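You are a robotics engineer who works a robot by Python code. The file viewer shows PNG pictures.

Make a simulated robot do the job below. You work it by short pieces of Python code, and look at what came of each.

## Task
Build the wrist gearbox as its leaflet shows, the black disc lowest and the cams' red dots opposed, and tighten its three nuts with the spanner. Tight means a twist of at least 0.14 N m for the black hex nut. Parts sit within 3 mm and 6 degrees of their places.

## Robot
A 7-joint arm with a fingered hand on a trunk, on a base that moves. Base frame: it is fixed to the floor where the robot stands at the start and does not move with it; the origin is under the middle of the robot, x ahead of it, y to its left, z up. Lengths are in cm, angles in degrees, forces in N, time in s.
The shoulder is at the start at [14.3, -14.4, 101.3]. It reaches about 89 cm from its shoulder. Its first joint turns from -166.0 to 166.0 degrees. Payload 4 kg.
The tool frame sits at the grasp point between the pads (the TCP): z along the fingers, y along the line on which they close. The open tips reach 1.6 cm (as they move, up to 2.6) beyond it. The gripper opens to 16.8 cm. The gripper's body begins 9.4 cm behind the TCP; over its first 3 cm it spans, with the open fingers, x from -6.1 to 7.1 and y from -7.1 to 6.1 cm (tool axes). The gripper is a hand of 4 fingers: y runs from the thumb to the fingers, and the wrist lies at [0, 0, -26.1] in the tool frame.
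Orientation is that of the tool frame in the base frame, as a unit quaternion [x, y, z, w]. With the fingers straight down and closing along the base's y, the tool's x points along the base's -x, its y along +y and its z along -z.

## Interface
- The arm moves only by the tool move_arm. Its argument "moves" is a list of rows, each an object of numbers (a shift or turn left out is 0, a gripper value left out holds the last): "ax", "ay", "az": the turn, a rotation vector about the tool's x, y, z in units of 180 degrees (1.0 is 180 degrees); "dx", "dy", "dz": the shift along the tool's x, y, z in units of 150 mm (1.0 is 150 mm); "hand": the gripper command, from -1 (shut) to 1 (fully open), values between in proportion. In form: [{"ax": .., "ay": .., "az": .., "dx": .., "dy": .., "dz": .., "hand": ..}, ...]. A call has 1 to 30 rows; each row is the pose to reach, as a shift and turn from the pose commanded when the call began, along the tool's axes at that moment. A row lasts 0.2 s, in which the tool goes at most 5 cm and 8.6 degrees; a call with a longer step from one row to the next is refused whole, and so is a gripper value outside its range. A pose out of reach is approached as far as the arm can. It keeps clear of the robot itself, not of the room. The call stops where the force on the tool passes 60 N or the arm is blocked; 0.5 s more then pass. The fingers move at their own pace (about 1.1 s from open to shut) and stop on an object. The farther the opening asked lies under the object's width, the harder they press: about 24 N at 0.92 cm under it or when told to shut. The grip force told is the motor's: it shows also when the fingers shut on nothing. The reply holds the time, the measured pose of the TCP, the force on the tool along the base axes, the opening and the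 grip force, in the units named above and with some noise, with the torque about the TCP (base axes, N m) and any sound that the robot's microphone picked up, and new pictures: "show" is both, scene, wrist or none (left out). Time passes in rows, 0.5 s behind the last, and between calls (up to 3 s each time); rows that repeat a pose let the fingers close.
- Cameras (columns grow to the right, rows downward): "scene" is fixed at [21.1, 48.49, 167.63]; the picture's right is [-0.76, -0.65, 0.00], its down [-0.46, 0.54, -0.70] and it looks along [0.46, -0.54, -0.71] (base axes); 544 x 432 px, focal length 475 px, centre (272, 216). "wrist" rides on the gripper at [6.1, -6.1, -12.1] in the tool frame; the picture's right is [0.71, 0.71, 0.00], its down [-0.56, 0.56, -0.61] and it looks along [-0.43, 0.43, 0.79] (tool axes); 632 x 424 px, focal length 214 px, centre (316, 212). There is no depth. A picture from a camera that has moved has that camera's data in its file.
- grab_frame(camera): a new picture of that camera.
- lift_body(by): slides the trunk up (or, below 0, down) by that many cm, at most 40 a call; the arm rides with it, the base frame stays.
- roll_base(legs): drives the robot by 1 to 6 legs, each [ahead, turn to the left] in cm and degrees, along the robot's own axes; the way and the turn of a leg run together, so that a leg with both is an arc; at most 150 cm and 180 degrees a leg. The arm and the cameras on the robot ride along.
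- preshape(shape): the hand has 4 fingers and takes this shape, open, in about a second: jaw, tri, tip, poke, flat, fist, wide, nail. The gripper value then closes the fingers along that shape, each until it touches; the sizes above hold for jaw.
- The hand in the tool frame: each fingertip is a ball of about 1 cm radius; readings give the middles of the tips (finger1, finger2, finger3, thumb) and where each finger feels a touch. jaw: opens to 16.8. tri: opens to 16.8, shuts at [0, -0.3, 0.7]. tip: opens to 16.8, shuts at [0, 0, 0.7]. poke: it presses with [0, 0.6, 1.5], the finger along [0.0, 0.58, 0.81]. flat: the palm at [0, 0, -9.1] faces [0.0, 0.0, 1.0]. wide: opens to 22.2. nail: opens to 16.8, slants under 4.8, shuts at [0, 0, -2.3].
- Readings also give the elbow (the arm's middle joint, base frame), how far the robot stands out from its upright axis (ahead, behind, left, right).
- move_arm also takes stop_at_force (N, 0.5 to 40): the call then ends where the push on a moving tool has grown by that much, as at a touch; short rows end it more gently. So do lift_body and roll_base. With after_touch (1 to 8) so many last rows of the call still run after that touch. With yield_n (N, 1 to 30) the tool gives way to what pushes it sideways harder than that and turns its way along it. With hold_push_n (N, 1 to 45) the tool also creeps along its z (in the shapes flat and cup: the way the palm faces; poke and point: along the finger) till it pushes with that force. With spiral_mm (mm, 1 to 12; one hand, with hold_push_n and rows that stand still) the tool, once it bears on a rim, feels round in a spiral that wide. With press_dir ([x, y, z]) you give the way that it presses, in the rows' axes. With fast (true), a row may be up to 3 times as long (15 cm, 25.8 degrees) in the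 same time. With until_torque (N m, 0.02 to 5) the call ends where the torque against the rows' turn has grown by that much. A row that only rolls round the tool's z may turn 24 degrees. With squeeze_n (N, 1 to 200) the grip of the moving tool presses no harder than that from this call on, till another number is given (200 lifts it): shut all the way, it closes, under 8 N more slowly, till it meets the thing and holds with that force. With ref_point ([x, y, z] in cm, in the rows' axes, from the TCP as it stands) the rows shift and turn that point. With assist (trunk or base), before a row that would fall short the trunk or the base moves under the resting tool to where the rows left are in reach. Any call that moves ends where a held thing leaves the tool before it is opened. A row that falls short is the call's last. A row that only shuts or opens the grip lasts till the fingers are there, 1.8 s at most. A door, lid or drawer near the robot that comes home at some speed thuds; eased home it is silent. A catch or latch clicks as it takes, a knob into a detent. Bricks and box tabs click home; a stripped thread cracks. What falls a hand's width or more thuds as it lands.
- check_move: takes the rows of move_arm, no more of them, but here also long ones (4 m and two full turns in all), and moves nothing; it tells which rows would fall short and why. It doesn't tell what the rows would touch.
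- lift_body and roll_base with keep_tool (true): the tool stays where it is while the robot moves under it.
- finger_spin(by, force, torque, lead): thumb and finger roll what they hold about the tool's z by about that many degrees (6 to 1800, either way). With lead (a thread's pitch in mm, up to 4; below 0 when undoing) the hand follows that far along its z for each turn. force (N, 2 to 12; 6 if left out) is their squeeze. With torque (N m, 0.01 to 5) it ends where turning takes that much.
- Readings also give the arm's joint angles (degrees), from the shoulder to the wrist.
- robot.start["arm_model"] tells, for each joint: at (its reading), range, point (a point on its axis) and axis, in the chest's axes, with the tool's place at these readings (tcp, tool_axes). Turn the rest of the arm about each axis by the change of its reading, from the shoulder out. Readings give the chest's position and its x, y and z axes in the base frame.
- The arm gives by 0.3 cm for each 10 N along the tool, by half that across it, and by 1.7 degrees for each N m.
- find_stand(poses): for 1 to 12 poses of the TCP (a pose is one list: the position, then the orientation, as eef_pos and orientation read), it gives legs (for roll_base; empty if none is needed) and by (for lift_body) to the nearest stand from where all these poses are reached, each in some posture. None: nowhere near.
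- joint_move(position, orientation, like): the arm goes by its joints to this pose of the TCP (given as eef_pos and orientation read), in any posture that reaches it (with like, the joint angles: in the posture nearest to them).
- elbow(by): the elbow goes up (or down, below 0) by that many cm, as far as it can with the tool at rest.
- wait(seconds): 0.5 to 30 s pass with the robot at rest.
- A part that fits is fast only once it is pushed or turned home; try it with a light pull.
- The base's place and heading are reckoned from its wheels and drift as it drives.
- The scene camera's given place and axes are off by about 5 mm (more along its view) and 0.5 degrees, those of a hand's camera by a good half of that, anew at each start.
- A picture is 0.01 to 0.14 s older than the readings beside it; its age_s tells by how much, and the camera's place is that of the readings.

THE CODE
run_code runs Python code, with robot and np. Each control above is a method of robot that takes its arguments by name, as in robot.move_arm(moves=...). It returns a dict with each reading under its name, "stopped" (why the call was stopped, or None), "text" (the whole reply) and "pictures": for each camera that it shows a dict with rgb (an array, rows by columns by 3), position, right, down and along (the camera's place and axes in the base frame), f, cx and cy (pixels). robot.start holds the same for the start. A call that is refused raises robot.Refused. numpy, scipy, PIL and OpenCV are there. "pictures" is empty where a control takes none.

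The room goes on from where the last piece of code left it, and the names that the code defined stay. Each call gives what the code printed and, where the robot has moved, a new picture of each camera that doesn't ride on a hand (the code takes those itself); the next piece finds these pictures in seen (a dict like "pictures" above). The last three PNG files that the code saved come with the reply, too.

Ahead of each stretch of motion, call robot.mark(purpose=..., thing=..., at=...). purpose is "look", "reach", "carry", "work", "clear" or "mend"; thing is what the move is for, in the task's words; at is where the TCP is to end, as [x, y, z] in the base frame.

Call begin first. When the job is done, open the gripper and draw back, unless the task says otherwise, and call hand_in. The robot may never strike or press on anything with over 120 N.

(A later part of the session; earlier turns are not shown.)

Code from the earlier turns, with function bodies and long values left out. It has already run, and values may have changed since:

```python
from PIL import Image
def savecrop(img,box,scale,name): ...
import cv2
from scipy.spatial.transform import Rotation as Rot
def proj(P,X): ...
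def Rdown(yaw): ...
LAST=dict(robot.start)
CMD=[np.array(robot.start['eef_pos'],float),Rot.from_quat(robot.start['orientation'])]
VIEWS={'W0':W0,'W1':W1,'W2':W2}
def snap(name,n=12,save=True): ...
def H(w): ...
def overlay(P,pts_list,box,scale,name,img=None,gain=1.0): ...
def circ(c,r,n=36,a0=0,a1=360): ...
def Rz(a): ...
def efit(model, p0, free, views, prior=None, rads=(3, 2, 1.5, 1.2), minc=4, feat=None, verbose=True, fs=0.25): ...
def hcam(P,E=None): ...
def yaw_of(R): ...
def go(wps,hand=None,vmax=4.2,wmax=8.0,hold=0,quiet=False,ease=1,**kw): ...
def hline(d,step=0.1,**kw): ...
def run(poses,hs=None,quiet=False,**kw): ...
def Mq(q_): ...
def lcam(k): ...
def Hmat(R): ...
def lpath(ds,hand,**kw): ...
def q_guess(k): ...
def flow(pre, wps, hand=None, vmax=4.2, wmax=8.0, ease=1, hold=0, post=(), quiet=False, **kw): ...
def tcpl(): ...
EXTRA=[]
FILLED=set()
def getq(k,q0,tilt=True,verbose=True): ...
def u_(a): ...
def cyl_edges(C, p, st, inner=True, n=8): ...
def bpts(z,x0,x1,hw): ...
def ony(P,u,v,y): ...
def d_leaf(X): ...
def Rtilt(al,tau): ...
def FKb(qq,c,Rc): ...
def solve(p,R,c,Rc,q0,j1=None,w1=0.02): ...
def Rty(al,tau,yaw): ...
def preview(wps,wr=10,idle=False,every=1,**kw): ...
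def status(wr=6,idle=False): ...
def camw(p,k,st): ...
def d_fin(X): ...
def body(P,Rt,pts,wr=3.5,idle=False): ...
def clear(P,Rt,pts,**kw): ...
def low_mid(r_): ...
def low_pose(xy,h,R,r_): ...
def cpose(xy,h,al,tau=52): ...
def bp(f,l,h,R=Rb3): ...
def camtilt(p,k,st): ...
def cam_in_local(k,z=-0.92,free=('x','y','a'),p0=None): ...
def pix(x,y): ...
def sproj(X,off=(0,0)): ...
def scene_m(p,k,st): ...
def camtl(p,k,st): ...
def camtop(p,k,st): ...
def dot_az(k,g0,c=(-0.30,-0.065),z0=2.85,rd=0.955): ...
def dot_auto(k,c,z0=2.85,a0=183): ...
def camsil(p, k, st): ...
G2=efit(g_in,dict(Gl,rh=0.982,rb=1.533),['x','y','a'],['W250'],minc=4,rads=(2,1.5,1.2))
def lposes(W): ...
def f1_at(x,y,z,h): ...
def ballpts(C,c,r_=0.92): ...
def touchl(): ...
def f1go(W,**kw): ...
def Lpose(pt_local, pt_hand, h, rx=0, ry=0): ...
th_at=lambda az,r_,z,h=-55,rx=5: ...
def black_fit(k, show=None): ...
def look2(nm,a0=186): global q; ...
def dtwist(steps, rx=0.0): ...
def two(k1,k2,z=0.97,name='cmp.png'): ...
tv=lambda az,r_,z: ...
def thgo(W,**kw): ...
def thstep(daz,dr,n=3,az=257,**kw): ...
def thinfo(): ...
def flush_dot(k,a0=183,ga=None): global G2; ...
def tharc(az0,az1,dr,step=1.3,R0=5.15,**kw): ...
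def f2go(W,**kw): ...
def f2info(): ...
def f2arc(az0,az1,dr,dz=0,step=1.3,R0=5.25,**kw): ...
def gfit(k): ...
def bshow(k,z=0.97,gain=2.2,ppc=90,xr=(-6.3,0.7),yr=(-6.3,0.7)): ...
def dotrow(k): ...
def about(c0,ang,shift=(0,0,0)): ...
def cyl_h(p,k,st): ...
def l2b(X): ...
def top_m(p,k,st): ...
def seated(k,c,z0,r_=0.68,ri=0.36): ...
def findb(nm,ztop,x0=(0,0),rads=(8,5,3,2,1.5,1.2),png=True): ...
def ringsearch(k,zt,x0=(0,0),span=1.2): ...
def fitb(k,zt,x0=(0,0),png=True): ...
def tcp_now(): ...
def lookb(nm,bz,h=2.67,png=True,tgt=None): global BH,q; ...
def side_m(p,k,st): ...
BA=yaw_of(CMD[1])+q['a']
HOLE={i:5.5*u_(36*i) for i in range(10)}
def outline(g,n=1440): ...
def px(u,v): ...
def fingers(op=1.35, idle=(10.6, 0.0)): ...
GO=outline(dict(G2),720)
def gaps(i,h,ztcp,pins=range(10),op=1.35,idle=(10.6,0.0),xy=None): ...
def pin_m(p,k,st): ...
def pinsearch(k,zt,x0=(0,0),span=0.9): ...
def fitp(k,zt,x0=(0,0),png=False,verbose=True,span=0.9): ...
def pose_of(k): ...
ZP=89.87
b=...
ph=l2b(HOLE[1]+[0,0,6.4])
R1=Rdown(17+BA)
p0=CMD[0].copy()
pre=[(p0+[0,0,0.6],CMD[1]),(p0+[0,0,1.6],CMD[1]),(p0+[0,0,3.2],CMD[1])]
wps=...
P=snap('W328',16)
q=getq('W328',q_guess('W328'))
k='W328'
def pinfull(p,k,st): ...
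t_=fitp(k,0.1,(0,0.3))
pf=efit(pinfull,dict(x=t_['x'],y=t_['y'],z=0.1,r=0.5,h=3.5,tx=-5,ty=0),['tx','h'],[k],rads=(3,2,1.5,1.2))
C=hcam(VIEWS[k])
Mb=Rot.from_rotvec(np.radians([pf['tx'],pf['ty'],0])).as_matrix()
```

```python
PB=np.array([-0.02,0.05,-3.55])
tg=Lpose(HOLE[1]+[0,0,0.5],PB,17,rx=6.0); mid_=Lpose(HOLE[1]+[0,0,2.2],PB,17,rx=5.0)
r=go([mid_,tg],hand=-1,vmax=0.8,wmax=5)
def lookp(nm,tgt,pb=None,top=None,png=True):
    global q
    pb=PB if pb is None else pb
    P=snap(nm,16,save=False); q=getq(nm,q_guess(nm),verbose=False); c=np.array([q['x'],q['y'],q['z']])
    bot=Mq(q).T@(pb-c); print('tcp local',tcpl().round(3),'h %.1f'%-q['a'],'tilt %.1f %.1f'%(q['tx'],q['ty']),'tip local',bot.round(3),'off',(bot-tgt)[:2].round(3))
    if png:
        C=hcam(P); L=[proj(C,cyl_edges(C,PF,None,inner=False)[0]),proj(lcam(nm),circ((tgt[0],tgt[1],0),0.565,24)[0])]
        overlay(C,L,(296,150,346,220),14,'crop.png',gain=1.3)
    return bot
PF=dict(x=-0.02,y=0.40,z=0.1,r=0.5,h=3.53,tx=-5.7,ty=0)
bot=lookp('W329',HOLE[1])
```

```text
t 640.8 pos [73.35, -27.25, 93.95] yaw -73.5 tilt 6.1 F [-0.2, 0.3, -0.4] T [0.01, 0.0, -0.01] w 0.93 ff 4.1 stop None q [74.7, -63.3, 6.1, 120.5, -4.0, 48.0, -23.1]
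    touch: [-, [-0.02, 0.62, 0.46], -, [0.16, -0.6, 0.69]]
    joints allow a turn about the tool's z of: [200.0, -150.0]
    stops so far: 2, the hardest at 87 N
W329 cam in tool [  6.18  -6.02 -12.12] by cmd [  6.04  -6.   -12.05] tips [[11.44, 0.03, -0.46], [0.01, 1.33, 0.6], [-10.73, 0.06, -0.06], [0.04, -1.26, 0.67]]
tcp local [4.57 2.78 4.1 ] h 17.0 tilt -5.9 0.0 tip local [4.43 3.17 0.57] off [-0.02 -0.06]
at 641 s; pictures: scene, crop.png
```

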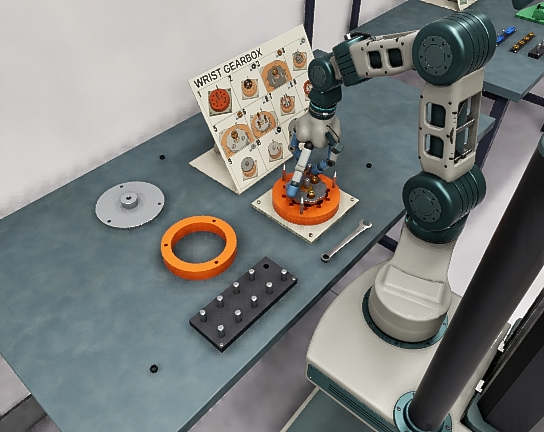

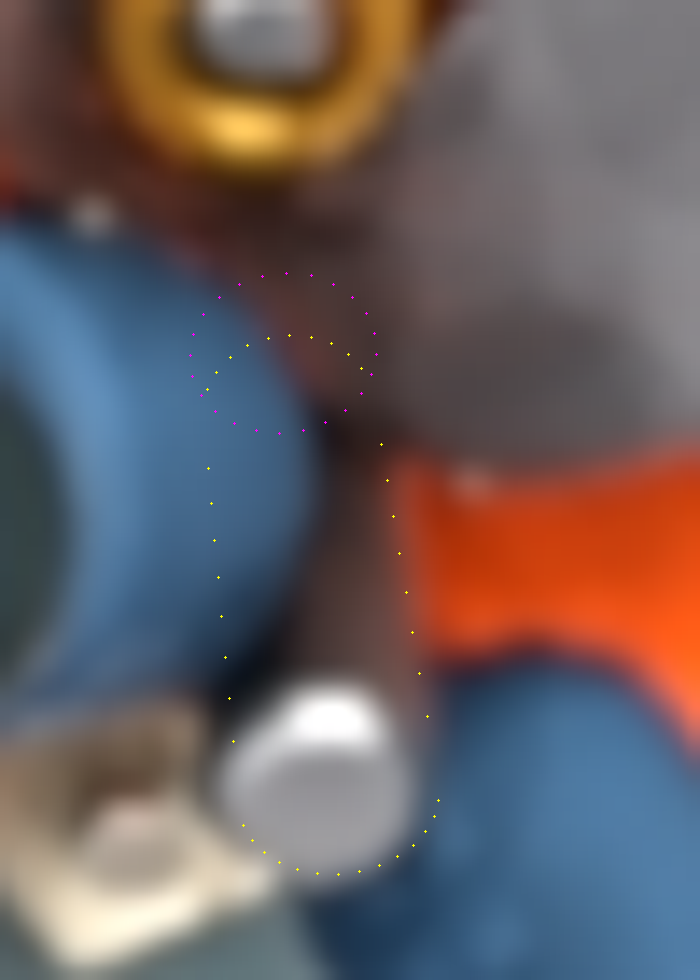

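```python
r=lpath([(0.0,0.02,-z) for z in (0.2,0.4,0.52,0.64,0.76,0.88,1.0,1.12,1.24)],-1,stop_at_force=2)
bot=lookp('W330',HOLE[1]); print(touchl())
```

```text
t 643.1 pos [73.29, -27.34, 92.89] yaw -73.6 tilt 6.0 F [-0.6, -0.5, 0.6] T [0.03, -0.01, 0.01] w 0.72 ff 3.7 stop stopped in row 9: the force on the tool changed by as much as was asked; the commanded pose now lies on the row's line, as far along as the tool got q [74.6, -63.2, 7.3, 121.4, -3.9, 45.9, -23.3]
    touch: [-, [0.05, 0.57, 0.53], -, [0.04, -0.61, 0.55]]
    joints allow a turn about the tool's z of: [200.0, -150.0]
    stops so far: 2, the hardest at 87 N
    stopped in row 9: the force on the tool changed by as much as was asked; the commanded pose now lies on the row's line, as far along as the tool got
   tips [[11.58, 0.04, -0.52], [0.03, 1.23, 0.64], [-10.79, 0.02, -0.09], [0.01, -1.15, 0.63]]
W330 cam in tool [  6.18  -6.03 -11.93] by cmd [  6.18  -6.03 -11.93] tips [[11.58, 0.04, -0.52], [0.03, 1.23, 0.64], [-10.79, 0.02, -0.09], [0.01, -1.15, 0.63]]
tcp local [4.58 2.79 3.01] h 17.0 tilt -5.8 -0.1 tip local [ 4.44  3.17 -0.51] off [-0.01 -0.06]
[None, array([4.35, 3.36, 2.54]), None, array([4.71, 2.25, 2.4 ])]
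at 643 s; pictures: scene, crop.png
```

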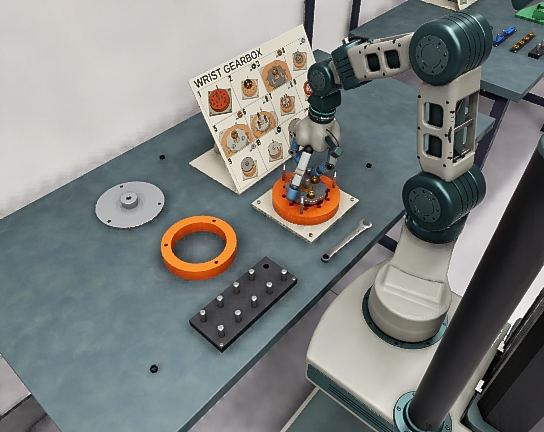

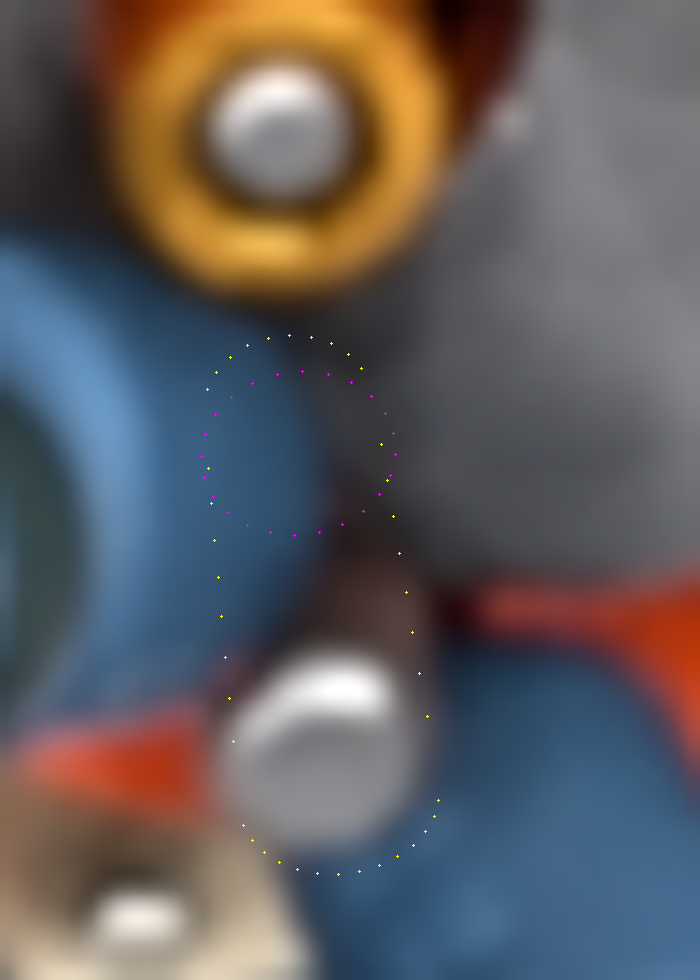

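```python
robot.mark(purpose='clear',thing='pin',at=list(map(float,CMD[0]+[0,0,4.0])))
p0=CMD[0].copy(); R0_=CMD[1]; R1=Rdown(yaw_of(R0_))
r=run([(p0+[0,0,0.05],R0_),(p0+[0,0,0.1],R0_),(p0+[0,0,0.5],R0_),(p0+[0.1,0,1.8],R0_),(p0+[0.3,0.1,3.2],R0_*Rot.from_rotvec((R0_.inv()*R1).as_rotvec()*0.5)),(p0+[0.3,0.2,4.2],R1)],[H(1.5),H(1.6),H(1.6),H(1.6),H(2.2),H(2.4)])
P=snap('W331',16,save=False); q=getq('W331',q_guess('W331'),verbose=False); savecrop(P['rgb'],(266,110,386,230),8,'crop.png')
def seatedp(k,c,z0):
    x=np.array([q['x'],q['y'],q['z']])+Mq(q)@np.array([c[0],c[1],z0]); t_=fitp(k,x[2],x[:2],span=0.7); C=lcam(k)
    X=Mq(q).T@(np.array([t_['x'],t_['y'],t_['z']])-[q['x'],q['y'],q['z']]); v=X-C['position']; s=(np.array(c[:2])-C['position'][:2])@v[:2]/(v[:2]@v[:2]); Y=C['position']+s*v
    print('top on the axis at z %.2f, side miss %.2f'%(Y[2],np.linalg.norm(Y[:2]-c[:2]))); return Y[2]
seatedp('W331',HOLE[1],2.6)
```

```text
t 645.5 pos [73.61, -26.93, 97.18] yaw -73.5 tilt 0.2 F [-0.7, -0.8, 0.2] T [0.04, 0.01, 0.01] w 2.4 ff 0.1 stop None q [69.9, -61.1, 5.6, 113.6, 0.3, 60.6, -23.8]
    joints allow a turn about the tool's z of: [210.0, -150.0]
    stops so far: 2, the hardest at 87 N
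   tips [[12.33, 0.04, -1.2], [-0.02, 2.12, 0.58], [-12.33, 0.03, -1.23], [-0.02, -2.14, 0.7]]
W331 cam in tool [  6.15  -6.11 -12.05] by cmd [  6.38  -6.07 -12.11] tips [[12.33, 0.04, -1.2], [-0.02, 2.12, 0.58], [-12.33, 0.03, -1.23], [-0.02, -2.14, 0.7]]
x=0.241(0.009) y=0.076(0.009) r=0.486(0.006) | n [33] rms 0.23
top on the axis at z 2.67, side miss 0.02
at 646 s; pictures: scene, crop.png
```

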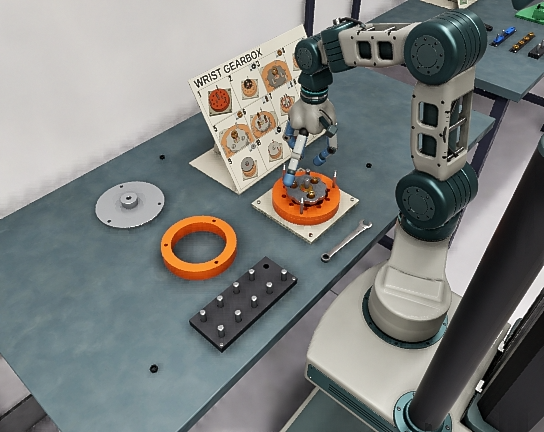

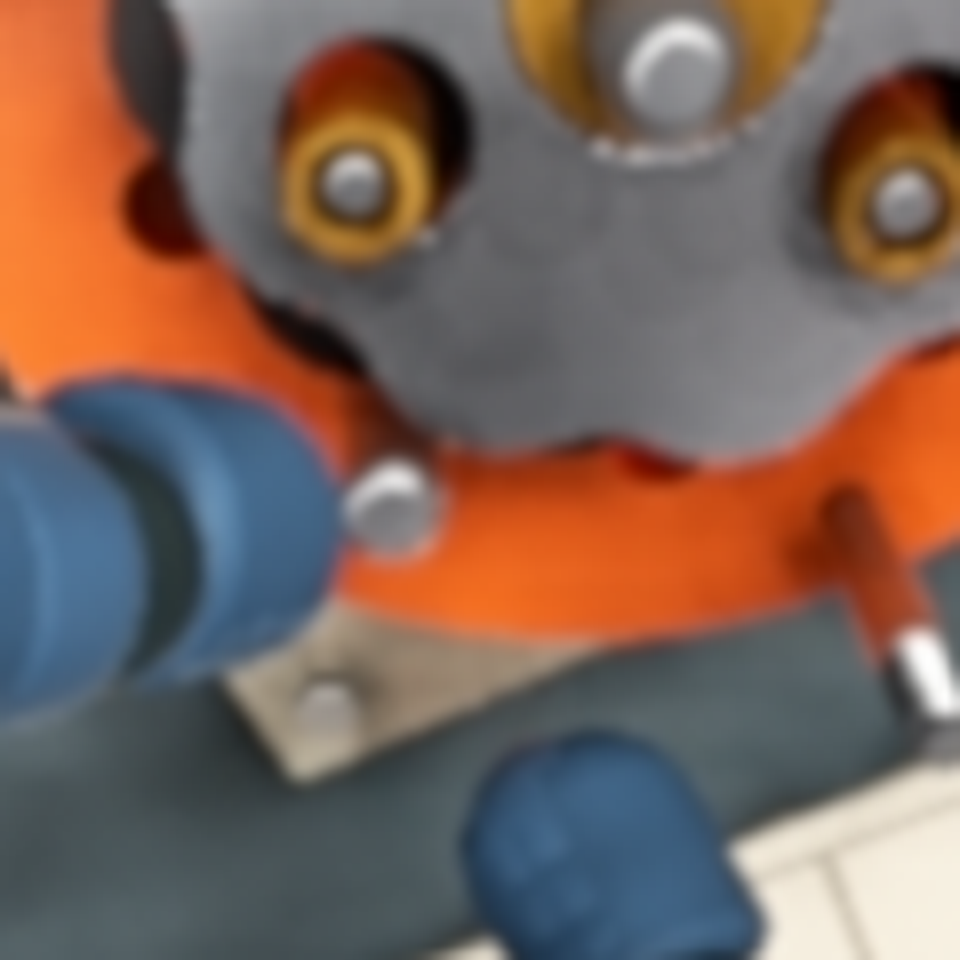

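```python
FILLED.add(1); EXTRA.append((HOLE[1][0],HOLE[1][1],0.62,0,2.85))
C=hcam(VIEWS['W328'])
def onx(C,u,v,x=0.0):
    d=C['along']+(u-C['cx'])/C['f']*C['right']+(v-C['cy'])/C['f']*C['down']; return C['position']+d*(x-C['position'][0])/d[0]
for nm,(u,v) in dict(f2tip=(668,420),f2band=(688,468),f2mid=(712,520),f2end=(728,552),thtip=(605,358),thband=(572,370),thmid=(545,380),thend=(520,388)).items(): print(nm,onx(C,u/2,v/2).round(2))
print('f2 joint side',onx(C,765/2,548/2,-0.9).round(2),'thumb joint side',onx(C,510/2,357/2,-0.9).round(2))
S=fingers(1.38,(11.1,0.25)); L=[]
for c_,r_,t in S:
    if t!='idle':
        v=c_-C['position']; v/=np.linalg.norm(v); a=np.cross(v,[0,0,1.]); a/=np.linalg.norm(a); b_=np.cross(v,a); L.append(proj(C,c_+r_*(np.outer(np.cos(np.linspace(0,6.28,24)),a)+np.outer(np.sin(np.linspace(0,6.28,24)),b_))))
overlay(C,[np.vstack(L)],(150,140,420,310),4.5,'ov.png')
```

```text
f2tip [ 0.    1.97 -1.04]
f2band [0.   2.83 0.99]
f2mid [0.   3.78 2.79]
f2end [0.   4.38 3.74]
thtip [ 0.   -1.39 -1.65]
thband [ 0.   -2.62  0.67]
thmid [ 0.   -3.37  2.1 ]
thend [ 0.   -3.95  3.13]
f2 joint side [-0.9   5.19  3.64] thumb joint side [-0.9  -4.73  3.7 ]
at 646 s; pictures: ov.png
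```

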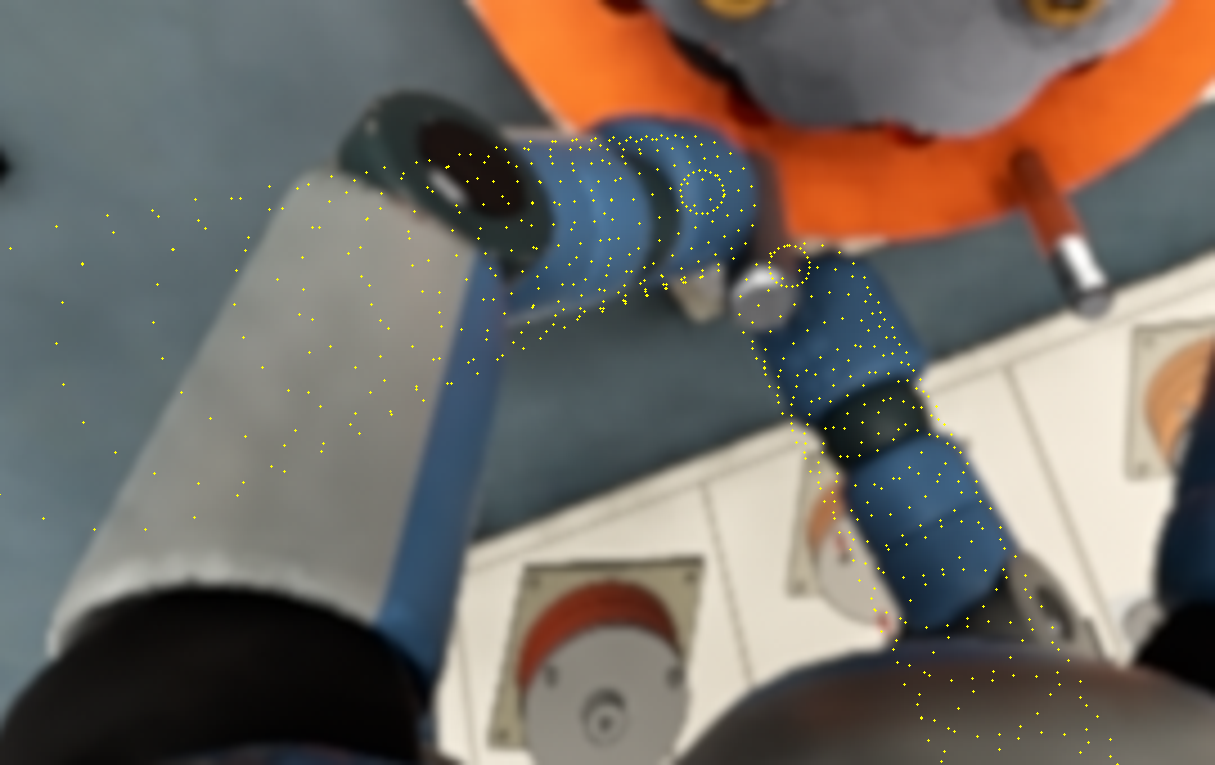

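```python
def naillat(i,h):
    P=np.array([[0,s*1.0,0] for s in (-1,1)])@Rz(h).T+HOLE[i]; v=P[:,:2]-[G2['x'],G2['y']]; ga=np.arctan2(GO[:,1]-G2['y'],GO[:,0]-G2['x']); so=np.argsort(ga)
    ins=np.hypot(*v.T)<np.interp(np.arctan2(v[:,1],v[:,0]),ga[so],np.hypot(GO[:,0]-G2['x'],GO[:,1]-G2['y'])[so],period=2*np.pi)
    return (np.linalg.norm(P[:,None,:2]-GO[None,:,:2],axis=2).min(1)*np.where(ins,-1,1)).min()
for i in (0,2,3,4,5,6,7,8,9):
    print('hole',i,36*i)
    for dh in range(-24,25,4):
        g1=gaps(i,36*i+dh,3.5,idle=(10.7,0.1)); g2=gaps(i,36*i+dh,3.6,op=1.62,idle=(12.4,1.25)); g={k:min(g1[k],g2[k]) for k in g1}
        if g['stud'][0]>-0.12: print('  %+d nail %.2f'%(dh,naillat(i,36*i+dh)),{k:v for k,v in g.items() if v[0]<0.4 and k!='disc'},g['leaf'][0] if i in (2,3) else '')
```

```text
hole 0 0
  -24 nail 0.52 {'pin': (-0.08, 'idle')} 
  -20 nail 0.59 {'pin': (-0.3, 'idle')} 
  -16 nail 0.65 {'stud': (0.21, 'pinch'), 'pin': (-0.3, 'idle')} 
  -12 nail 0.72 {'stud': (0.0, 'pinch'), 'pin': (-0.08, 'idle')} 
hole 2 72
  +4 nail 0.58 {'stud': (0.0, 'pinch'), 'pin': (-0.24, 'idle')} 0.87
  +8 nail 0.51 {'stud': (0.15, 'pinch'), 'pin': (0.1, 'pinch')} 0.72
  +12 nail 0.44 {'stud': (0.28, 'pinch'), 'pin': (-0.08, 'idle')} 0.61
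  +16 nail 0.37 {'pin': (-0.3, 'idle')} 0.56
  +20 nail 0.30 {'pin': (-0.3, 'idle')} 0.56
  +24 nail 0.24 {'pin': (-0.08, 'idle')} 0.61
hole 3 108
  -24 nail 0.48 {'pin': (-0.08, 'idle')} 0.61
  -20 nail 0.53 {'pin': (-0.3, 'idle')} 0.56
  -16 nail 0.60 {'pin': (-0.3, 'idle')} 0.56
  -12 nail 0.66 {'stud': (0.28, 'pinch'), 'pin': (-0.08, 'idle')} 0.61
  -8 nail 0.66 {'stud': (0.15, 'pinch'), 'pin': (0.1, 'pinch')} 0.72
  -4 nail 0.59 {'stud': (0.0, 'pinch'), 'pin': (-0.24, 'idle')} 0.87
hole 4 144
  -24 nail 0.20 {'bush': (0.27, 'pinch'), 'pin': (-0.08, 'idle')} 
  -20 nail 0.27 {'bush': (0.38, 'pinch'), 'pin': (-0.3, 'idle')} 
  -16 nail 0.33 {'pin': (-0.3, 'idle')} 
  -12 nail 0.39 {'pin': (-0.08, 'idle')} 
  -8 nail 0.46 {'pin': (0.1, 'pinch')} 
  -4 nail 0.51 {'stud': (0.14, 'idle'), 'pin': (-0.24, 'idle')} 
  +12 nail 0.23 {'pin': (-0.08, 'idle')} 
  +16 nail 0.17 {'pin': (-0.3, 'idle')} 
  +20 nail 0.10 {'pin': (-0.3, 'idle')} 
  +24 nail 0.04 {'pin': (-0.08, 'idle')} 
hole 5 180
  +12 nail 0.24 {'stud': (0.0, 'pinch'), 'pin': (-0.08, 'idle')} 
  +16 nail 0.17 {'stud': (0.21, 'pinch'), 'pin': (-0.3, 'idle')} 
  +20 nail 0.11 {'pin': (-0.3, 'idle')} 
  +24 nail 0.06 {'pin': (-0.08, 'idle')} 
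hole 6 216
  -24 nail -0.04 {'pin': (-0.08, 'idle')} 
  -20 nail 0.03 {'pin': (-0.3, 'idle')} 
  -16 nail 0.09 {'pin': (-0.3, 'idle')} 
  -12 nail 0.16 {'pin': (-0.08, 'idle')} 
  -8 nail 0.23 {'pin': (0.1, 'pinch')} 
  -4 nail 0.30 {'stud': (0.35, 'pinch'), 'pin': (-0.24, 'idle')} 
  +0 nail 0.37 {'stud': (0.26, 'pinch'), 'pin': (-0.3, 'idle')} 
  +4 nail 0.44 {'stud': (0.18, 'pinch'), 'pin': (-0.24, 'idle')} 
  +8 nail 0.42 {'stud': (0.08, 'pinch'), 'pin': (0.1, 'pinch')} 
  +12 nail 0.36 {'stud': (-0.01, 'pinch'), 'pin': (-0.08, 'idle')} 
  +16 nail 0.29 {'stud': (-0.1, 'pinch'), 'pin': (-0.3, 'idle')} 
hole 7 252
  -24 nail 0.01 {'bush': (0.24, 'pinch'), 'pin': (-0.08, 'idle')} 
  -20 nail 0.08 {'bush': (0.34, 'pinch'), 'pin': (-0.3, 'idle')} 
  -16 nail 0.14 {'stud': (0.3, 'pinch'), 'pin': (-0.3, 'idle')} 
  -12 nail 0.21 {'stud': (0.16, 'pinch'), 'pin': (-0.08, 'idle')} 
  -8 nail 0.28 {'stud': (0.06, 'pinch'), 'pin': (0.1, 'pinch')} 
  -4 nail 0.35 {'stud': (0.0, 'pinch'), 'pin': (-0.24, 'idle')} 
  +0 nail 0.42 {'stud': (0.0, 'pinch'), 'pin': (-0.3, 'idle')} 
  +20 nail 0.46 {'pin': (-0.3, 'idle')} 
  +24 nail 0.40 {'pin': (-0.08, 'idle')} 
hole 8 288
  -24 nail 0.14 {'pin': (-0.08, 'idle')} 
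  -20 nail 0.21 {'pin': (-0.3, 'idle')} 
  +0 nail 0.55 {'stud': (0.0, 'pinch'), 'pin': (-0.3, 'idle')} 
  +4 nail 0.62 {'stud': (0.0, 'pinch'), 'pin': (-0.24, 'idle')} 
  +8 nail 0.69 {'stud': (0.06, 'pinch'), 'pin': (0.1, 'pinch')} 
  +12 nail 0.76 {'stud': (0.16, 'pinch'), 'pin': (-0.08, 'idle')} 
  +16 nail 0.81 {'stud': (0.3, 'pinch'), 'pin': (-0.3, 'idle')} 
  +20 nail 0.75 {'pin': (-0.3, 'idle')} 
  +24 nail 0.68 {'pin': (-0.08, 'idle')} 
hole 9 324
  -16 nail 0.46 {'stud': (-0.1, 'pinch'), 'pin': (-0.3, 'idle')} 
  -12 nail 0.53 {'stud': (-0.01, 'pinch'), 'pin': (-0.08, 'idle')} 
  -8 nail 0.59 {'stud': (0.08, 'pinch'), 'pin': (0.1, 'pinch')} 
  -4 nail 0.66 {'stud': (0.18, 'pinch'), 'pin': (-0.24, 'idle')} 
  +0 nail 0.73 {'stud': (0.26, 'pinch'), 'pin': (-0.3, 'idle')} 
  +4 nail 0.80 {'stud': (0.35, 'pinch'), 'pin': (-0.24, 'idle')} 
  +8 nail 0.86 {'pin': (0.1, 'pinch')} 
  +12 nail 0.89 {'pin': (-0.08, 'idle')} 
  +16 nail 0.82 {'pin': (-0.3, 'idle')} 
  +20 nail 0.75 {'pin': (-0.3, 'idle')} 
  +24 nail 0.68 {'pin': (-0.08, 'idle')}
at 646 s; pictures: none, as the robot has not moved
```

```python
HH={5:13,6:43,7:94,0:344,8:118,9:332,4:136,2:81,3:99}
NV=[331]
def nv(): NV[0]+=1; return 'W%d'%NV[0]
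RACK=[np.array([x+0.02*k,y+4.51*k,89.9]) for k in range(5) for x,y in ((63.8,-0.52),(58.75,-0.45))]
def damp(d):
    # small reversals overshoot by about 1 mm
    d=np.asarray(d,float); return np.where(abs(d)<0.3,0.6*d,d-0.12*np.sign(d))
def pick(j,yaw,ztcp):
    global TOP
    robot.mark(purpose='reach',thing='pin',at=[float(RACK[j][0]),float(RACK[j][1]),ztcp])
    p0=CMD[0].copy(); y0=yaw_of(CMD[1]); dy=(yaw-y0); R1=Rdown(yaw); tg=RACK[j]-Rz(yaw)@[0,0.22,0]; d=tg-p0; d[2]=0; L=np.linalg.norm(d); d/=L
    s=min(L-7,max(4,(-9.5-p0[1])/d[1]))
    wps=[(np.array([*(p0+2.0*d)[:2],98.2]),Rdown(y0+0.1*dy)),(np.array([*(p0+s*d)[:2],97.8]),Rdown(y0+dy*max(0.75,s/L))),(tg-0.6*d+[0,0,4.0],R1),(tg+[0,0,2.5],R1)]
    r=flow([],wps,hand=H(2.5),vmax=4.6,quiet=True); assert not r['stopped']
    k=nv(); snap(k,10,save=False); b=fitp(k,ZP-tcp_now()[2],(0,0.2)); assert 0.45<b['r']<0.62
    pg=CMD[0]+Hmat(CMD[1])@np.array([*damp([b['x'],b['y']-0.22]),0]); pg[2]=ztcp+0.08
    r=go([((pg+CMD[0])/2*[0,0,1]+pg*[1,1,0],CMD[1]),(pg,CMD[1])],hand=H(2.2),vmax=1.4,quiet=True); assert not r['stopped']
    for n in range(3):
        k=nv(); snap(k,10,save=False); zt=ZP-tcp_now()[2]; b=fitp(k,zt,(0,0.2)); assert 0.45<b['r']<0.62
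        e=np.array([b['x'],b['y']-0.22]); ez=tcp_now()[2]-ztcp
        if (abs(e[0])<0.1 and abs(e[1])<0.17 and ez<0.14) or n==2: break
        hline((*damp(e),-damp(ez) if ez>0.1 else 0),step=0.3,quiet=True)
    r=run([(CMD[0].copy(),CMD[1])]*2,[-1,-1],squeeze_n=4,quiet=True); z1=tcp_now()[2]
    k=nv(); snap(k,10,save=False); zt=ZP-(z1+tcp_now()[2])/2; t_=fitp(k,zt,(0,0.2),span=0.5)
    TOP=dict(x=t_['x'],y=t_['y'],z=zt,x0=b['x'],y0=b['y']); print('w',LAST['grip_width'],'ff',LAST['finger_force'],LAST.get('touch'),'top',{a:round(float(v),2) for a,v in TOP.items()})
    assert 0.55<LAST['grip_width']<1.15 and LAST['finger_force']>1.5
def carry(i):
    ph=l2b(HOLE[i]+[0,0,2.5+3.68-TOP['z']+0.15]); yaw=(HH[i]+BA+180)%360-180; R1=Rdown(yaw); ph=ph-Rz(yaw)@[0,0.2,0]
    robot.mark(purpose='carry',thing='pin',at=list(map(float,ph-[0,0,3.0])))
    p0=CMD[0].copy(); y0=yaw_of(CMD[1]); dy=yaw-y0; d=ph-p0; d[2]=0; L=np.linalg.norm(d); d/=L; s=min(L-3,max(5,(-11-p0[1])/d[1]))
    pre=[(p0+[0,0,0.6],CMD[1]),(p0+[0,0,1.6],CMD[1]),(p0+[0,0,3.4],CMD[1])]
    wps=[(p0+1.5*d+[0,0,7.0],Rdown(y0+0.1*dy)),(np.array([*(p0+s*d)[:2],99.6]),Rdown(y0+dy*max(0.7,s/L))),(np.array([*(ph-0.6*d)[:2],99.5]),R1),(ph+[0,0,1.3],R1),(ph,R1)]
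    r=flow(pre,wps,hand=-1,vmax=4.4,quiet=True); assert not r['stopped']; print('w',LAST['grip_width'],'ff',LAST['finger_force'],LAST['joint angles'])
def pin2(p,k,st):
    # pin between its top rim (x,y,z) and bottom rim (bx,by,z-3.56)
    p=dict(p,h=3.56,tx=np.degrees(-(p['y']-p['by'])/3.56),ty=np.degrees((p['x']-p['bx'])/3.56))
    C=hcam(VIEWS[k]); pts,tan,s2=cyl_edges(C,p,None if st is None else st[0],inner=False,n=12)
    if st is None:
        ok=np.zeros(len(pts),bool); uv=proj(C,pts); ok[:24]=uv[:24,0]>uv[:24,0].mean(); ok[38:48]=uv[38:48,0]>uv[38:48,0].mean()+0.8; ok[24:38]=True
    else: ok=st[1]
    return C,pts,tan,ok,(s2,ok)
def measure(i):
    global q,PF,PB
    k=nv(); snap(k,16,save=False); q=getq(k,q_guess(k))
    p0=dict(x=TOP['x'],y=TOP['y'],z=TOP['z'],r=0.5,bx=TOP['x0'],by=TOP['y0'])
    pf=efit(pin2,p0,['x','y','bx','by'],[k],rads=(2,1.5,1.2),prior=dict(x=(p0['x'],0.1),y=(p0['y'],0.1),bx=(p0['bx'],0.15),by=(p0['by'],0.15)))
    PF=dict(pf,h=3.56,tx=np.degrees(-(pf['y']-pf['by'])/3.56),ty=np.degrees((pf['x']-pf['bx'])/3.56)); PB=np.array([pf['bx'],pf['by'],pf['z']-3.68])
    print('tilt %.1f %.1f'%(PF['tx'],PF['ty']),'PB',PB.round(2),'tip local',(Mq(q).T@(PB-[q['x'],q['y'],q['z']])-HOLE[i]).round(2))
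    C=hcam(VIEWS[k]); d=pf['_data'][0]; overlay(C,[proj(C,cyl_edges(C,PF,None,inner=False)[0]),d[1][d[3]]],(296,150,346,220),14,'crop.png',gain=1.3)
pick(1,-40,90.12); carry(5); measure(5)
```

```text
W332 cam in tool [  6.17  -5.99 -12.  ] by cmd [  6.19  -6.07 -11.82] tips [[12.45, 0.02, -1.33], [0.0, 2.25, 0.8], [-12.33, 0.03, -1.23], [-0.02, -2.14, 0.7]]
x=-0.056(0.007) y=0.277(0.007) r=0.547(0.005) | n [36] rms 0.18
W333 cam in tool [  6.08  -6.05 -12.16] by cmd [  6.11  -5.89 -11.9 ] tips [[11.45, -0.01, -0.48], [0.0, 1.63, 0.41], [-11.37, 0.05, -0.38], [0.01, -1.68, 0.51]]
x=0.061(0.008) y=0.061(0.007) r=0.561(0.005) | n [36] rms 0.29
W334 cam in tool [  6.08  -6.05 -12.15] by cmd [  6.11  -5.89 -11.91] tips [[11.32, 0.01, -0.47], [0.0, 1.4, 0.67], [-11.19, 0.02, -0.32], [0.01, -1.32, 0.66]]
x=0.119(0.009) y=0.332(0.008) r=0.533(0.006) | n [33] rms 0.30
w 0.63 ff 4.0 [None, [-0.01, 0.77, 0.69], None, [-0.01, -0.51, 0.64]] top {'x': 0.12, 'y': 0.33, 'z': -0.16, 'x0': 0.06, 'y0': 0.06}
w 0.6 ff 3.7 [69.0, -77.9, 0.5, 122.1, 0.5, 57.4, -2.1]
W335 cam in tool [  6.26  -6.03 -11.83] by cmd [  6.13  -6.13 -11.76] tips [[10.74, 0.0, 0.03], [0.0, 1.4, 0.67], [-10.75, 0.08, -0.02], [0.01, -1.32, 0.66]]
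x=5.154(0.005) y=-1.160(0.004) z=-6.283(0.010) a=-12.864(0.038) tx=-0.112(0.058) ty=0.276(0.063) | n [171] rms 0.24
x=0.196(0.017) y=0.362(0.013) bx=-0.090(0.021) by=0.134(0.036) | n [20] rms 0.27
tilt -3.7 4.6 PB [-0.09  0.13 -3.84] tip local [0.09 0.09 2.42]
at 653 s; pictures: scene, crop.png
```

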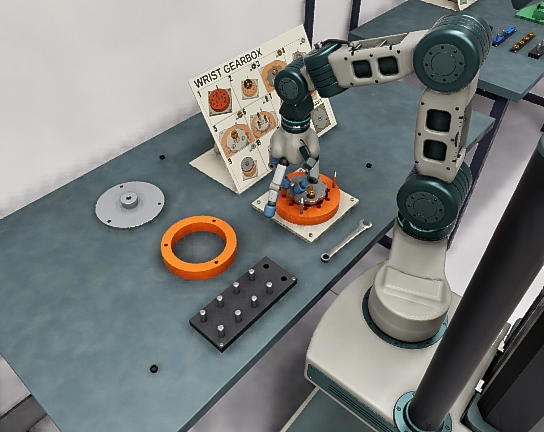

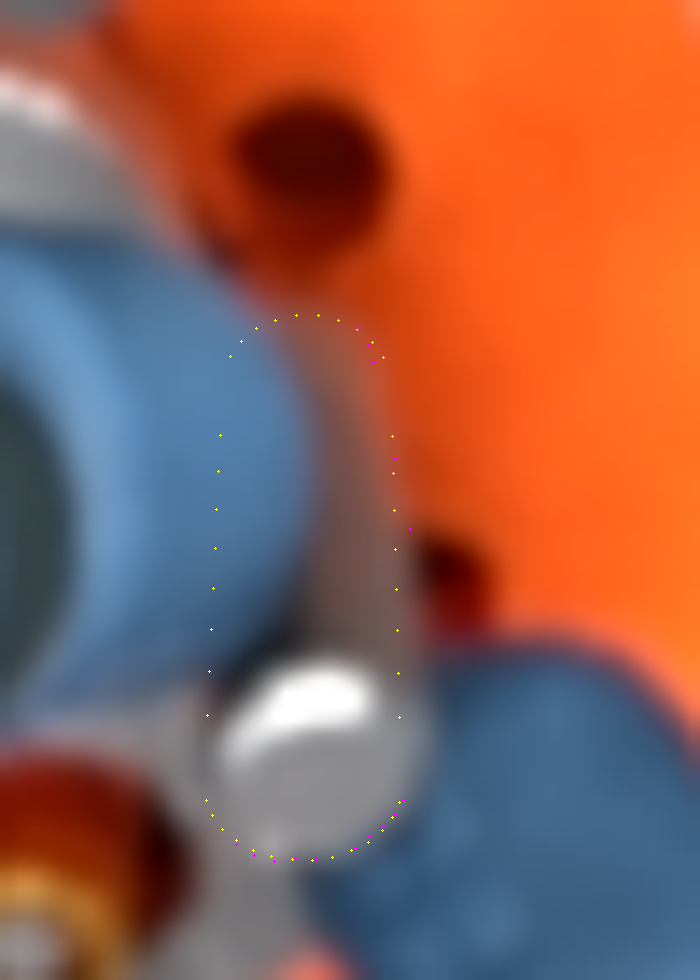

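```python
def bview(k,gain=3.0):
    img=VIEWS[k]['rgb'][150:220,296:346].astype(np.float32); b=img[...,2]/(img.sum(2)+1)*255*gain
    return cv2.resize(np.clip(np.dstack([b]*3),0,255).astype(np.uint8),None,fx=12,fy=12,interpolation=cv2.INTER_CUBIC)
Image.fromarray(np.hstack([bview('W328'),bview('W335')])).save('cmp.png')
img=VIEWS['W335']['rgb']; np.set_printoptions(linewidth=200)
print(img[168:196:2,314:330,2].round(0).astype(int))
```

```text
[[ 10   5   2   0   0   2   6   9   9  10  12  14  15  16  18  20]
 [ 39  26  18  14  13  12  13  10   7   7   9  11  12  14  17  18]
 [ 85  67  52  44  41  36  30  23  15  11  10  10  12  14  16  17]
 [111  94  75  61  54  51  48  41  32  21  14  11  12  14  16  17]
 [122 112  95  75  63  57  54  50  42  30  18  13  12  12  14  16]
 [129 124 111  92  72  60  56  53  47  35  22  15  13  13  14  16]
 [130 126 118 103  81  64  56  54  50  42  29  18  14  14  15  16]
 [128 124 117 104  84  66  58  55  54  48  35  20  13  13  14  16]
 [125 121 115 102  83  66  58  57  56  51  40  25  15  12  13  15]
 [121 117 110  96  78  63  58  57  58  56  48  33  21  17  17  17]
 [114 108  97  82  67  58  56  58  60  60  52  32  11   4   5   9]
 [102  93  79  63  56  54  55  57  62  65  60  38  11   0   0   0]
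 [ 84  73  59  49  50  53  54  58  62  64  61  45  24   7   1   0]
 [ 66  52  40  40  46  52  56  59  63  65  64  55  38  23  16  15]]
at 653 s; pictures: cmp.png
```

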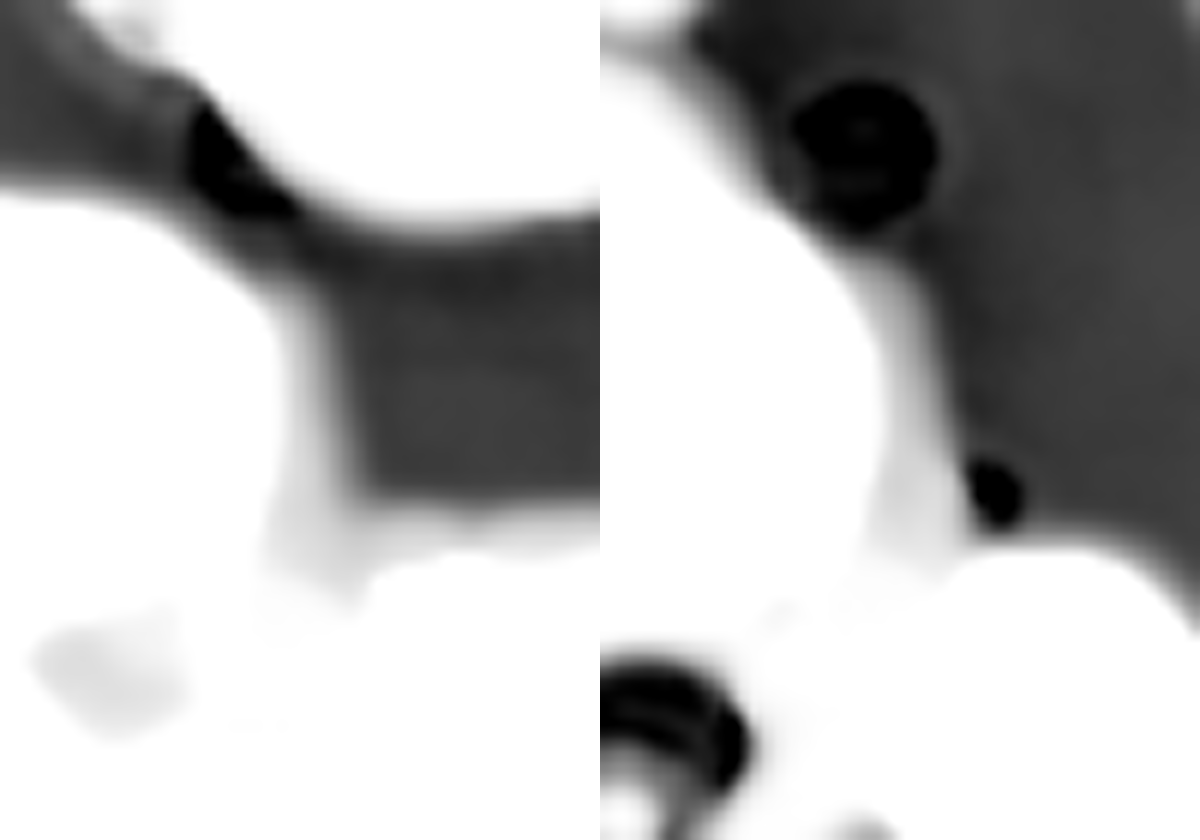

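```python
def pin3(p,k,st):
    p=dict(p,h=3.56,tx=np.degrees(-(p['y']-p['by'])/3.56),ty=np.degrees((p['x']-p['bx'])/3.56))
    C=hcam(VIEWS[k]); c=np.array([p['x'],p['y'],p['z']]); M=Rot.from_rotvec(np.radians([p['tx'],p['ty'],0])).as_matrix()
    sd=u_(225-86.7)*p['r']; a=sd+np.linspace(-0.36,-0.94,14)[:,None]*[0,0,3.56]; o=circ((0,0,-3.56),p['r'],8,150,212)
    pts=np.vstack([a,o[0]])@M.T+c; tan=np.vstack([np.tile([0,0,1.],(14,1)),o[1]])@M.T
    return C,pts,tan,np.ones(len(pts),bool),1
def fit3(k,T,feat=[0,0,1.]):
    p0=dict(x=T['x'],y=T['y'],z=T['z'],r=0.5,bx=T['x0'],by=T['y0'])
    return efit(pin3,p0,['x','y','bx','by'],[k],rads=(2,1.5,1.2),minc=2.5,feat=feat,prior=dict(x=(p0['x'],0.05),y=(p0['y'],0.05),bx=(p0['bx'],0.2),by=(p0['by'],0.2)))
f1=fit3('W328',dict(x=0.025,y=0.36,z=0.1,x0=0.0,y0=0.0)); f2=fit3('W335',TOP)
def pshow(k,f):
    C=hcam(VIEWS[k]); d=f['_data'][0]; F=dict(f,h=3.56,tx=np.degrees(-(f['y']-f['by'])/3.56),ty=np.degrees((f['x']-f['bx'])/3.56))
    overlay(C,[proj(C,cyl_edges(C,F,None,inner=False)[0]),d[1][d[3]]],(296,150,346,220),12,'crop.png',gain=1.3); return np.array(Image.open('crop.png'))
Image.fromarray(np.hstack([pshow('W328',f1),pshow('W335',f2)])).save('crop.png')
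```

```text
x=-0.000(0.035) y=0.377(0.036) bx=-0.171(0.013) by=0.087(0.024) | n [18] rms 0.32
x=0.012(0.031) y=0.414(0.034) bx=-0.104(0.013) by=0.110(0.023) | n [22] rms 0.32
at 653 s; pictures: crop.png
```

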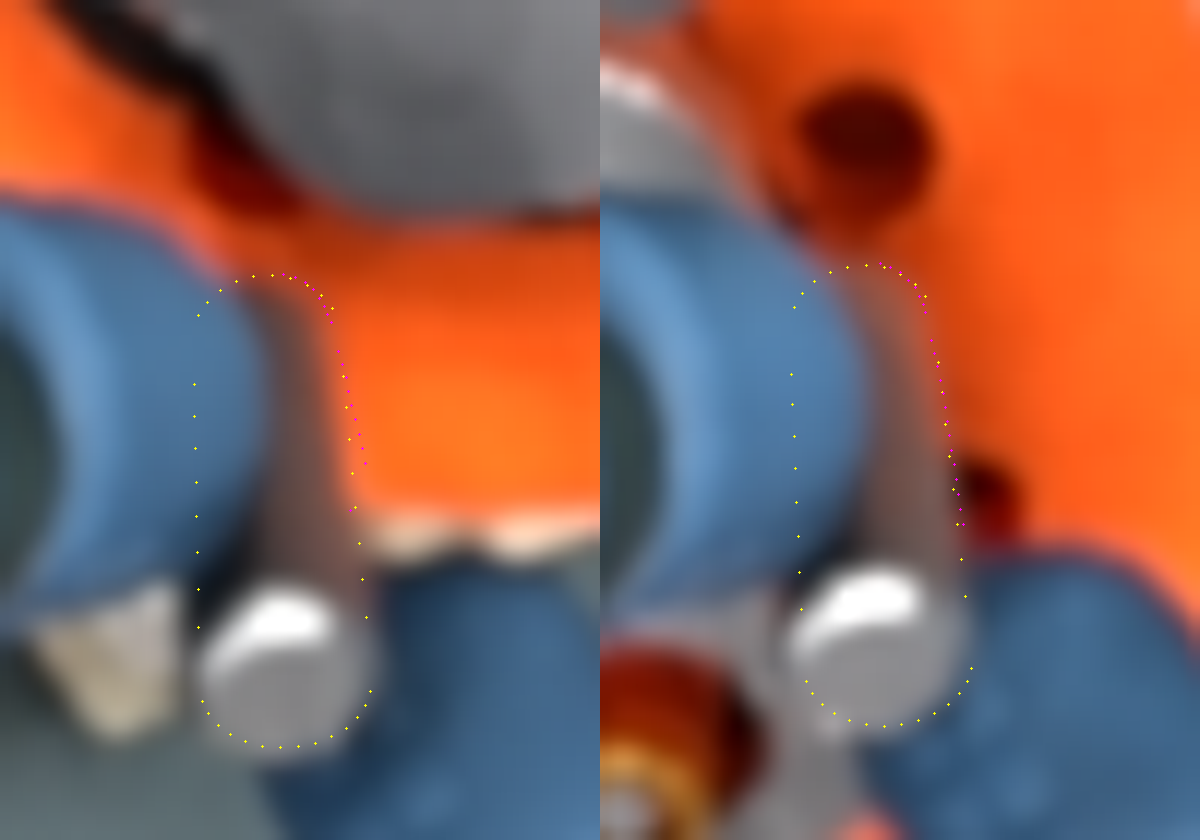

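```python
def fit3(k,T,feat=[0,0,1.],gam=2.2,verbose=True):
    P=VIEWS[k]; keep=P['rgb']; P['rgb']=((keep/255.)**gam*255*(gam**2 if feat[2] else 1)).astype(keep.dtype if keep.dtype.kind=='f' else np.float32)
    try:
        p0=dict(x=T['x'],y=T['y'],z=T['z'],r=0.5,bx=T['x0'],by=T['y0'])
        return efit(pin3,p0,['x','y','bx','by'],[k],rads=(2,1.5,1.2),minc=1.5,feat=feat,verbose=verbose,prior=dict(x=(p0['x'],0.05),y=(p0['y'],0.05),bx=(p0['bx'],0.2),by=(p0['by'],0.2)))
    finally: P['rgb']=keep
for gam in (1,1.6,2.2):
    for ft in ([0,0,1.],[1.,0,0]):
        print(gam,ft); fit3('W328',dict(x=0.025,y=0.36,z=0.1,x0=0.0,y0=0.0),ft,gam); fit3('W335',TOP,ft,gam)
```

```text
1 [0, 0, 1.0]
x=0.007(0.035) y=0.371(0.036) bx=-0.170(0.013) by=0.079(0.024) | n [17] rms 0.30
x=0.012(0.031) y=0.414(0.034) bx=-0.104(0.013) by=0.110(0.023) | n [22] rms 0.32
1 [1.0, 0, 0]
x=-0.026(0.029) y=0.395(0.034) bx=-0.006(0.012) by=0.088(0.023) | n [21] rms 0.20
x=0.129(0.033) y=0.325(0.035) bx=0.109(0.015) by=0.142(0.025) | n [19] rms 0.26
1.6 [0, 0, 1.0]
x=0.011(0.033) y=0.368(0.034) bx=-0.139(0.013) by=0.092(0.024) | n [18] rms 0.30
x=0.018(0.029) y=0.407(0.033) bx=-0.065(0.012) by=0.114(0.023) | n [22] rms 0.28
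1.6 [1.0, 0, 0]
x=-0.026(0.030) y=0.396(0.034) bx=-0.023(0.012) by=0.113(0.023) | n [20] rms 0.18
x=0.128(0.033) y=0.326(0.035) bx=0.076(0.015) by=0.128(0.027) | n [19] rms 0.25
2.2 [0, 0, 1.0]
x=-0.016(0.033) y=0.390(0.035) bx=-0.116(0.014) by=0.135(0.024) | n [19] rms 0.32
x=0.026(0.029) y=0.401(0.033) bx=-0.035(0.012) by=0.123(0.023) | n [22] rms 0.27
2.2 [1.0, 0, 0]
x=-0.029(0.030) y=0.398(0.034) bx=-0.036(0.012) by=0.134(0.023) | n [20] rms 0.20
x=0.125(0.034) y=0.328(0.035) bx=0.055(0.015) by=0.120(0.027) | n [19] rms 0.26
at 653 s; pictures: none, as the robot has not moved
```

```python
def measure(i,k=None):
    global q,PF,PB
    if k is None: k=nv(); snap(k,16,save=False)
    q=getq(k,q_guess(k),verbose=False)
    fa,fb=fit3(k,TOP,[0,0,1.],verbose=False),fit3(k,TOP,[1.,0,0],verbose=False); wa,wb=[f['_data'][0][3].sum() for f in (fa,fb)]
    print('blue %.2f %.2f n%d red %.2f %.2f n%d'%(fa['bx'],fa['by'],wa,fb['bx'],fb['by'],wb))
    pf={a:(fa[a]*wa**2+fb[a]*wb**2)/(wa**2+wb**2) for a in ('x','y','z','r','bx','by')}
    PF=dict(pf,h=3.56,tx=np.degrees(-(pf['y']-pf['by'])/3.56),ty=np.degrees((pf['x']-pf['bx'])/3.56)); PB=np.array([pf['bx'],pf['by'],pf['z']-3.68])
    print('tilt %.1f %.1f'%(PF['tx'],PF['ty']),'PB',PB.round(2),'tip from hole',(Mq(q).T@(PB-[q['x'],q['y'],q['z']])-HOLE[i]).round(2))
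    C=hcam(VIEWS[k]); overlay(C,[proj(C,cyl_edges(C,PF,None,inner=False)[0])],(296,150,346,220),10,'hover.png',gain=1.3)
def tipl_(): return Mq(q).T@(PB-[q['x'],q['y'],q['z']])
def lower(i,z=0.45,rx=0):
    t=tipl_(); e=HOLE[i]-t; tg=np.array([*(t[:2]+damp(e[:2])),z]); h=-q['a']
    r=go([Lpose(tg+[0,0,1.5],PB,h,rx=rx*0.8),Lpose(tg,PB,h,rx=rx)],hand=-1,vmax=0.9,wmax=5,quiet=True); assert not r['stopped']
    return lookp(nv(),HOLE[i])
measure(5,'W335'); bot=lower(5); print(LAST.get('touch'),LAST['ft_force'])
```

```text
blue -0.04 0.12 n22 red 0.05 0.12 n19
tilt -4.0 1.0 PB [ 0.    0.12 -3.84] tip from hole [0.18 0.1  2.42]
W336 cam in tool [  6.24  -6.13 -12.  ] by cmd [  6.32  -6.02 -11.88] tips [[10.74, 0.0, 0.03], [0.0, 1.4, 0.67], [-10.75, 0.08, -0.02], [0.01, -1.32, 0.66]]
tcp local [-5.54 -0.08  4.4 ] h 12.9 tilt 0.1 -0.1 tip local [-5.58  0.03  0.55] off [-0.08  0.03]
[None, [-0.03, 0.73, 0.67], None, [0.16, -0.48, 0.74]] [0.7, -0.1, -0.7]
at 654 s; pictures: scene, hover.png, crop.png
```

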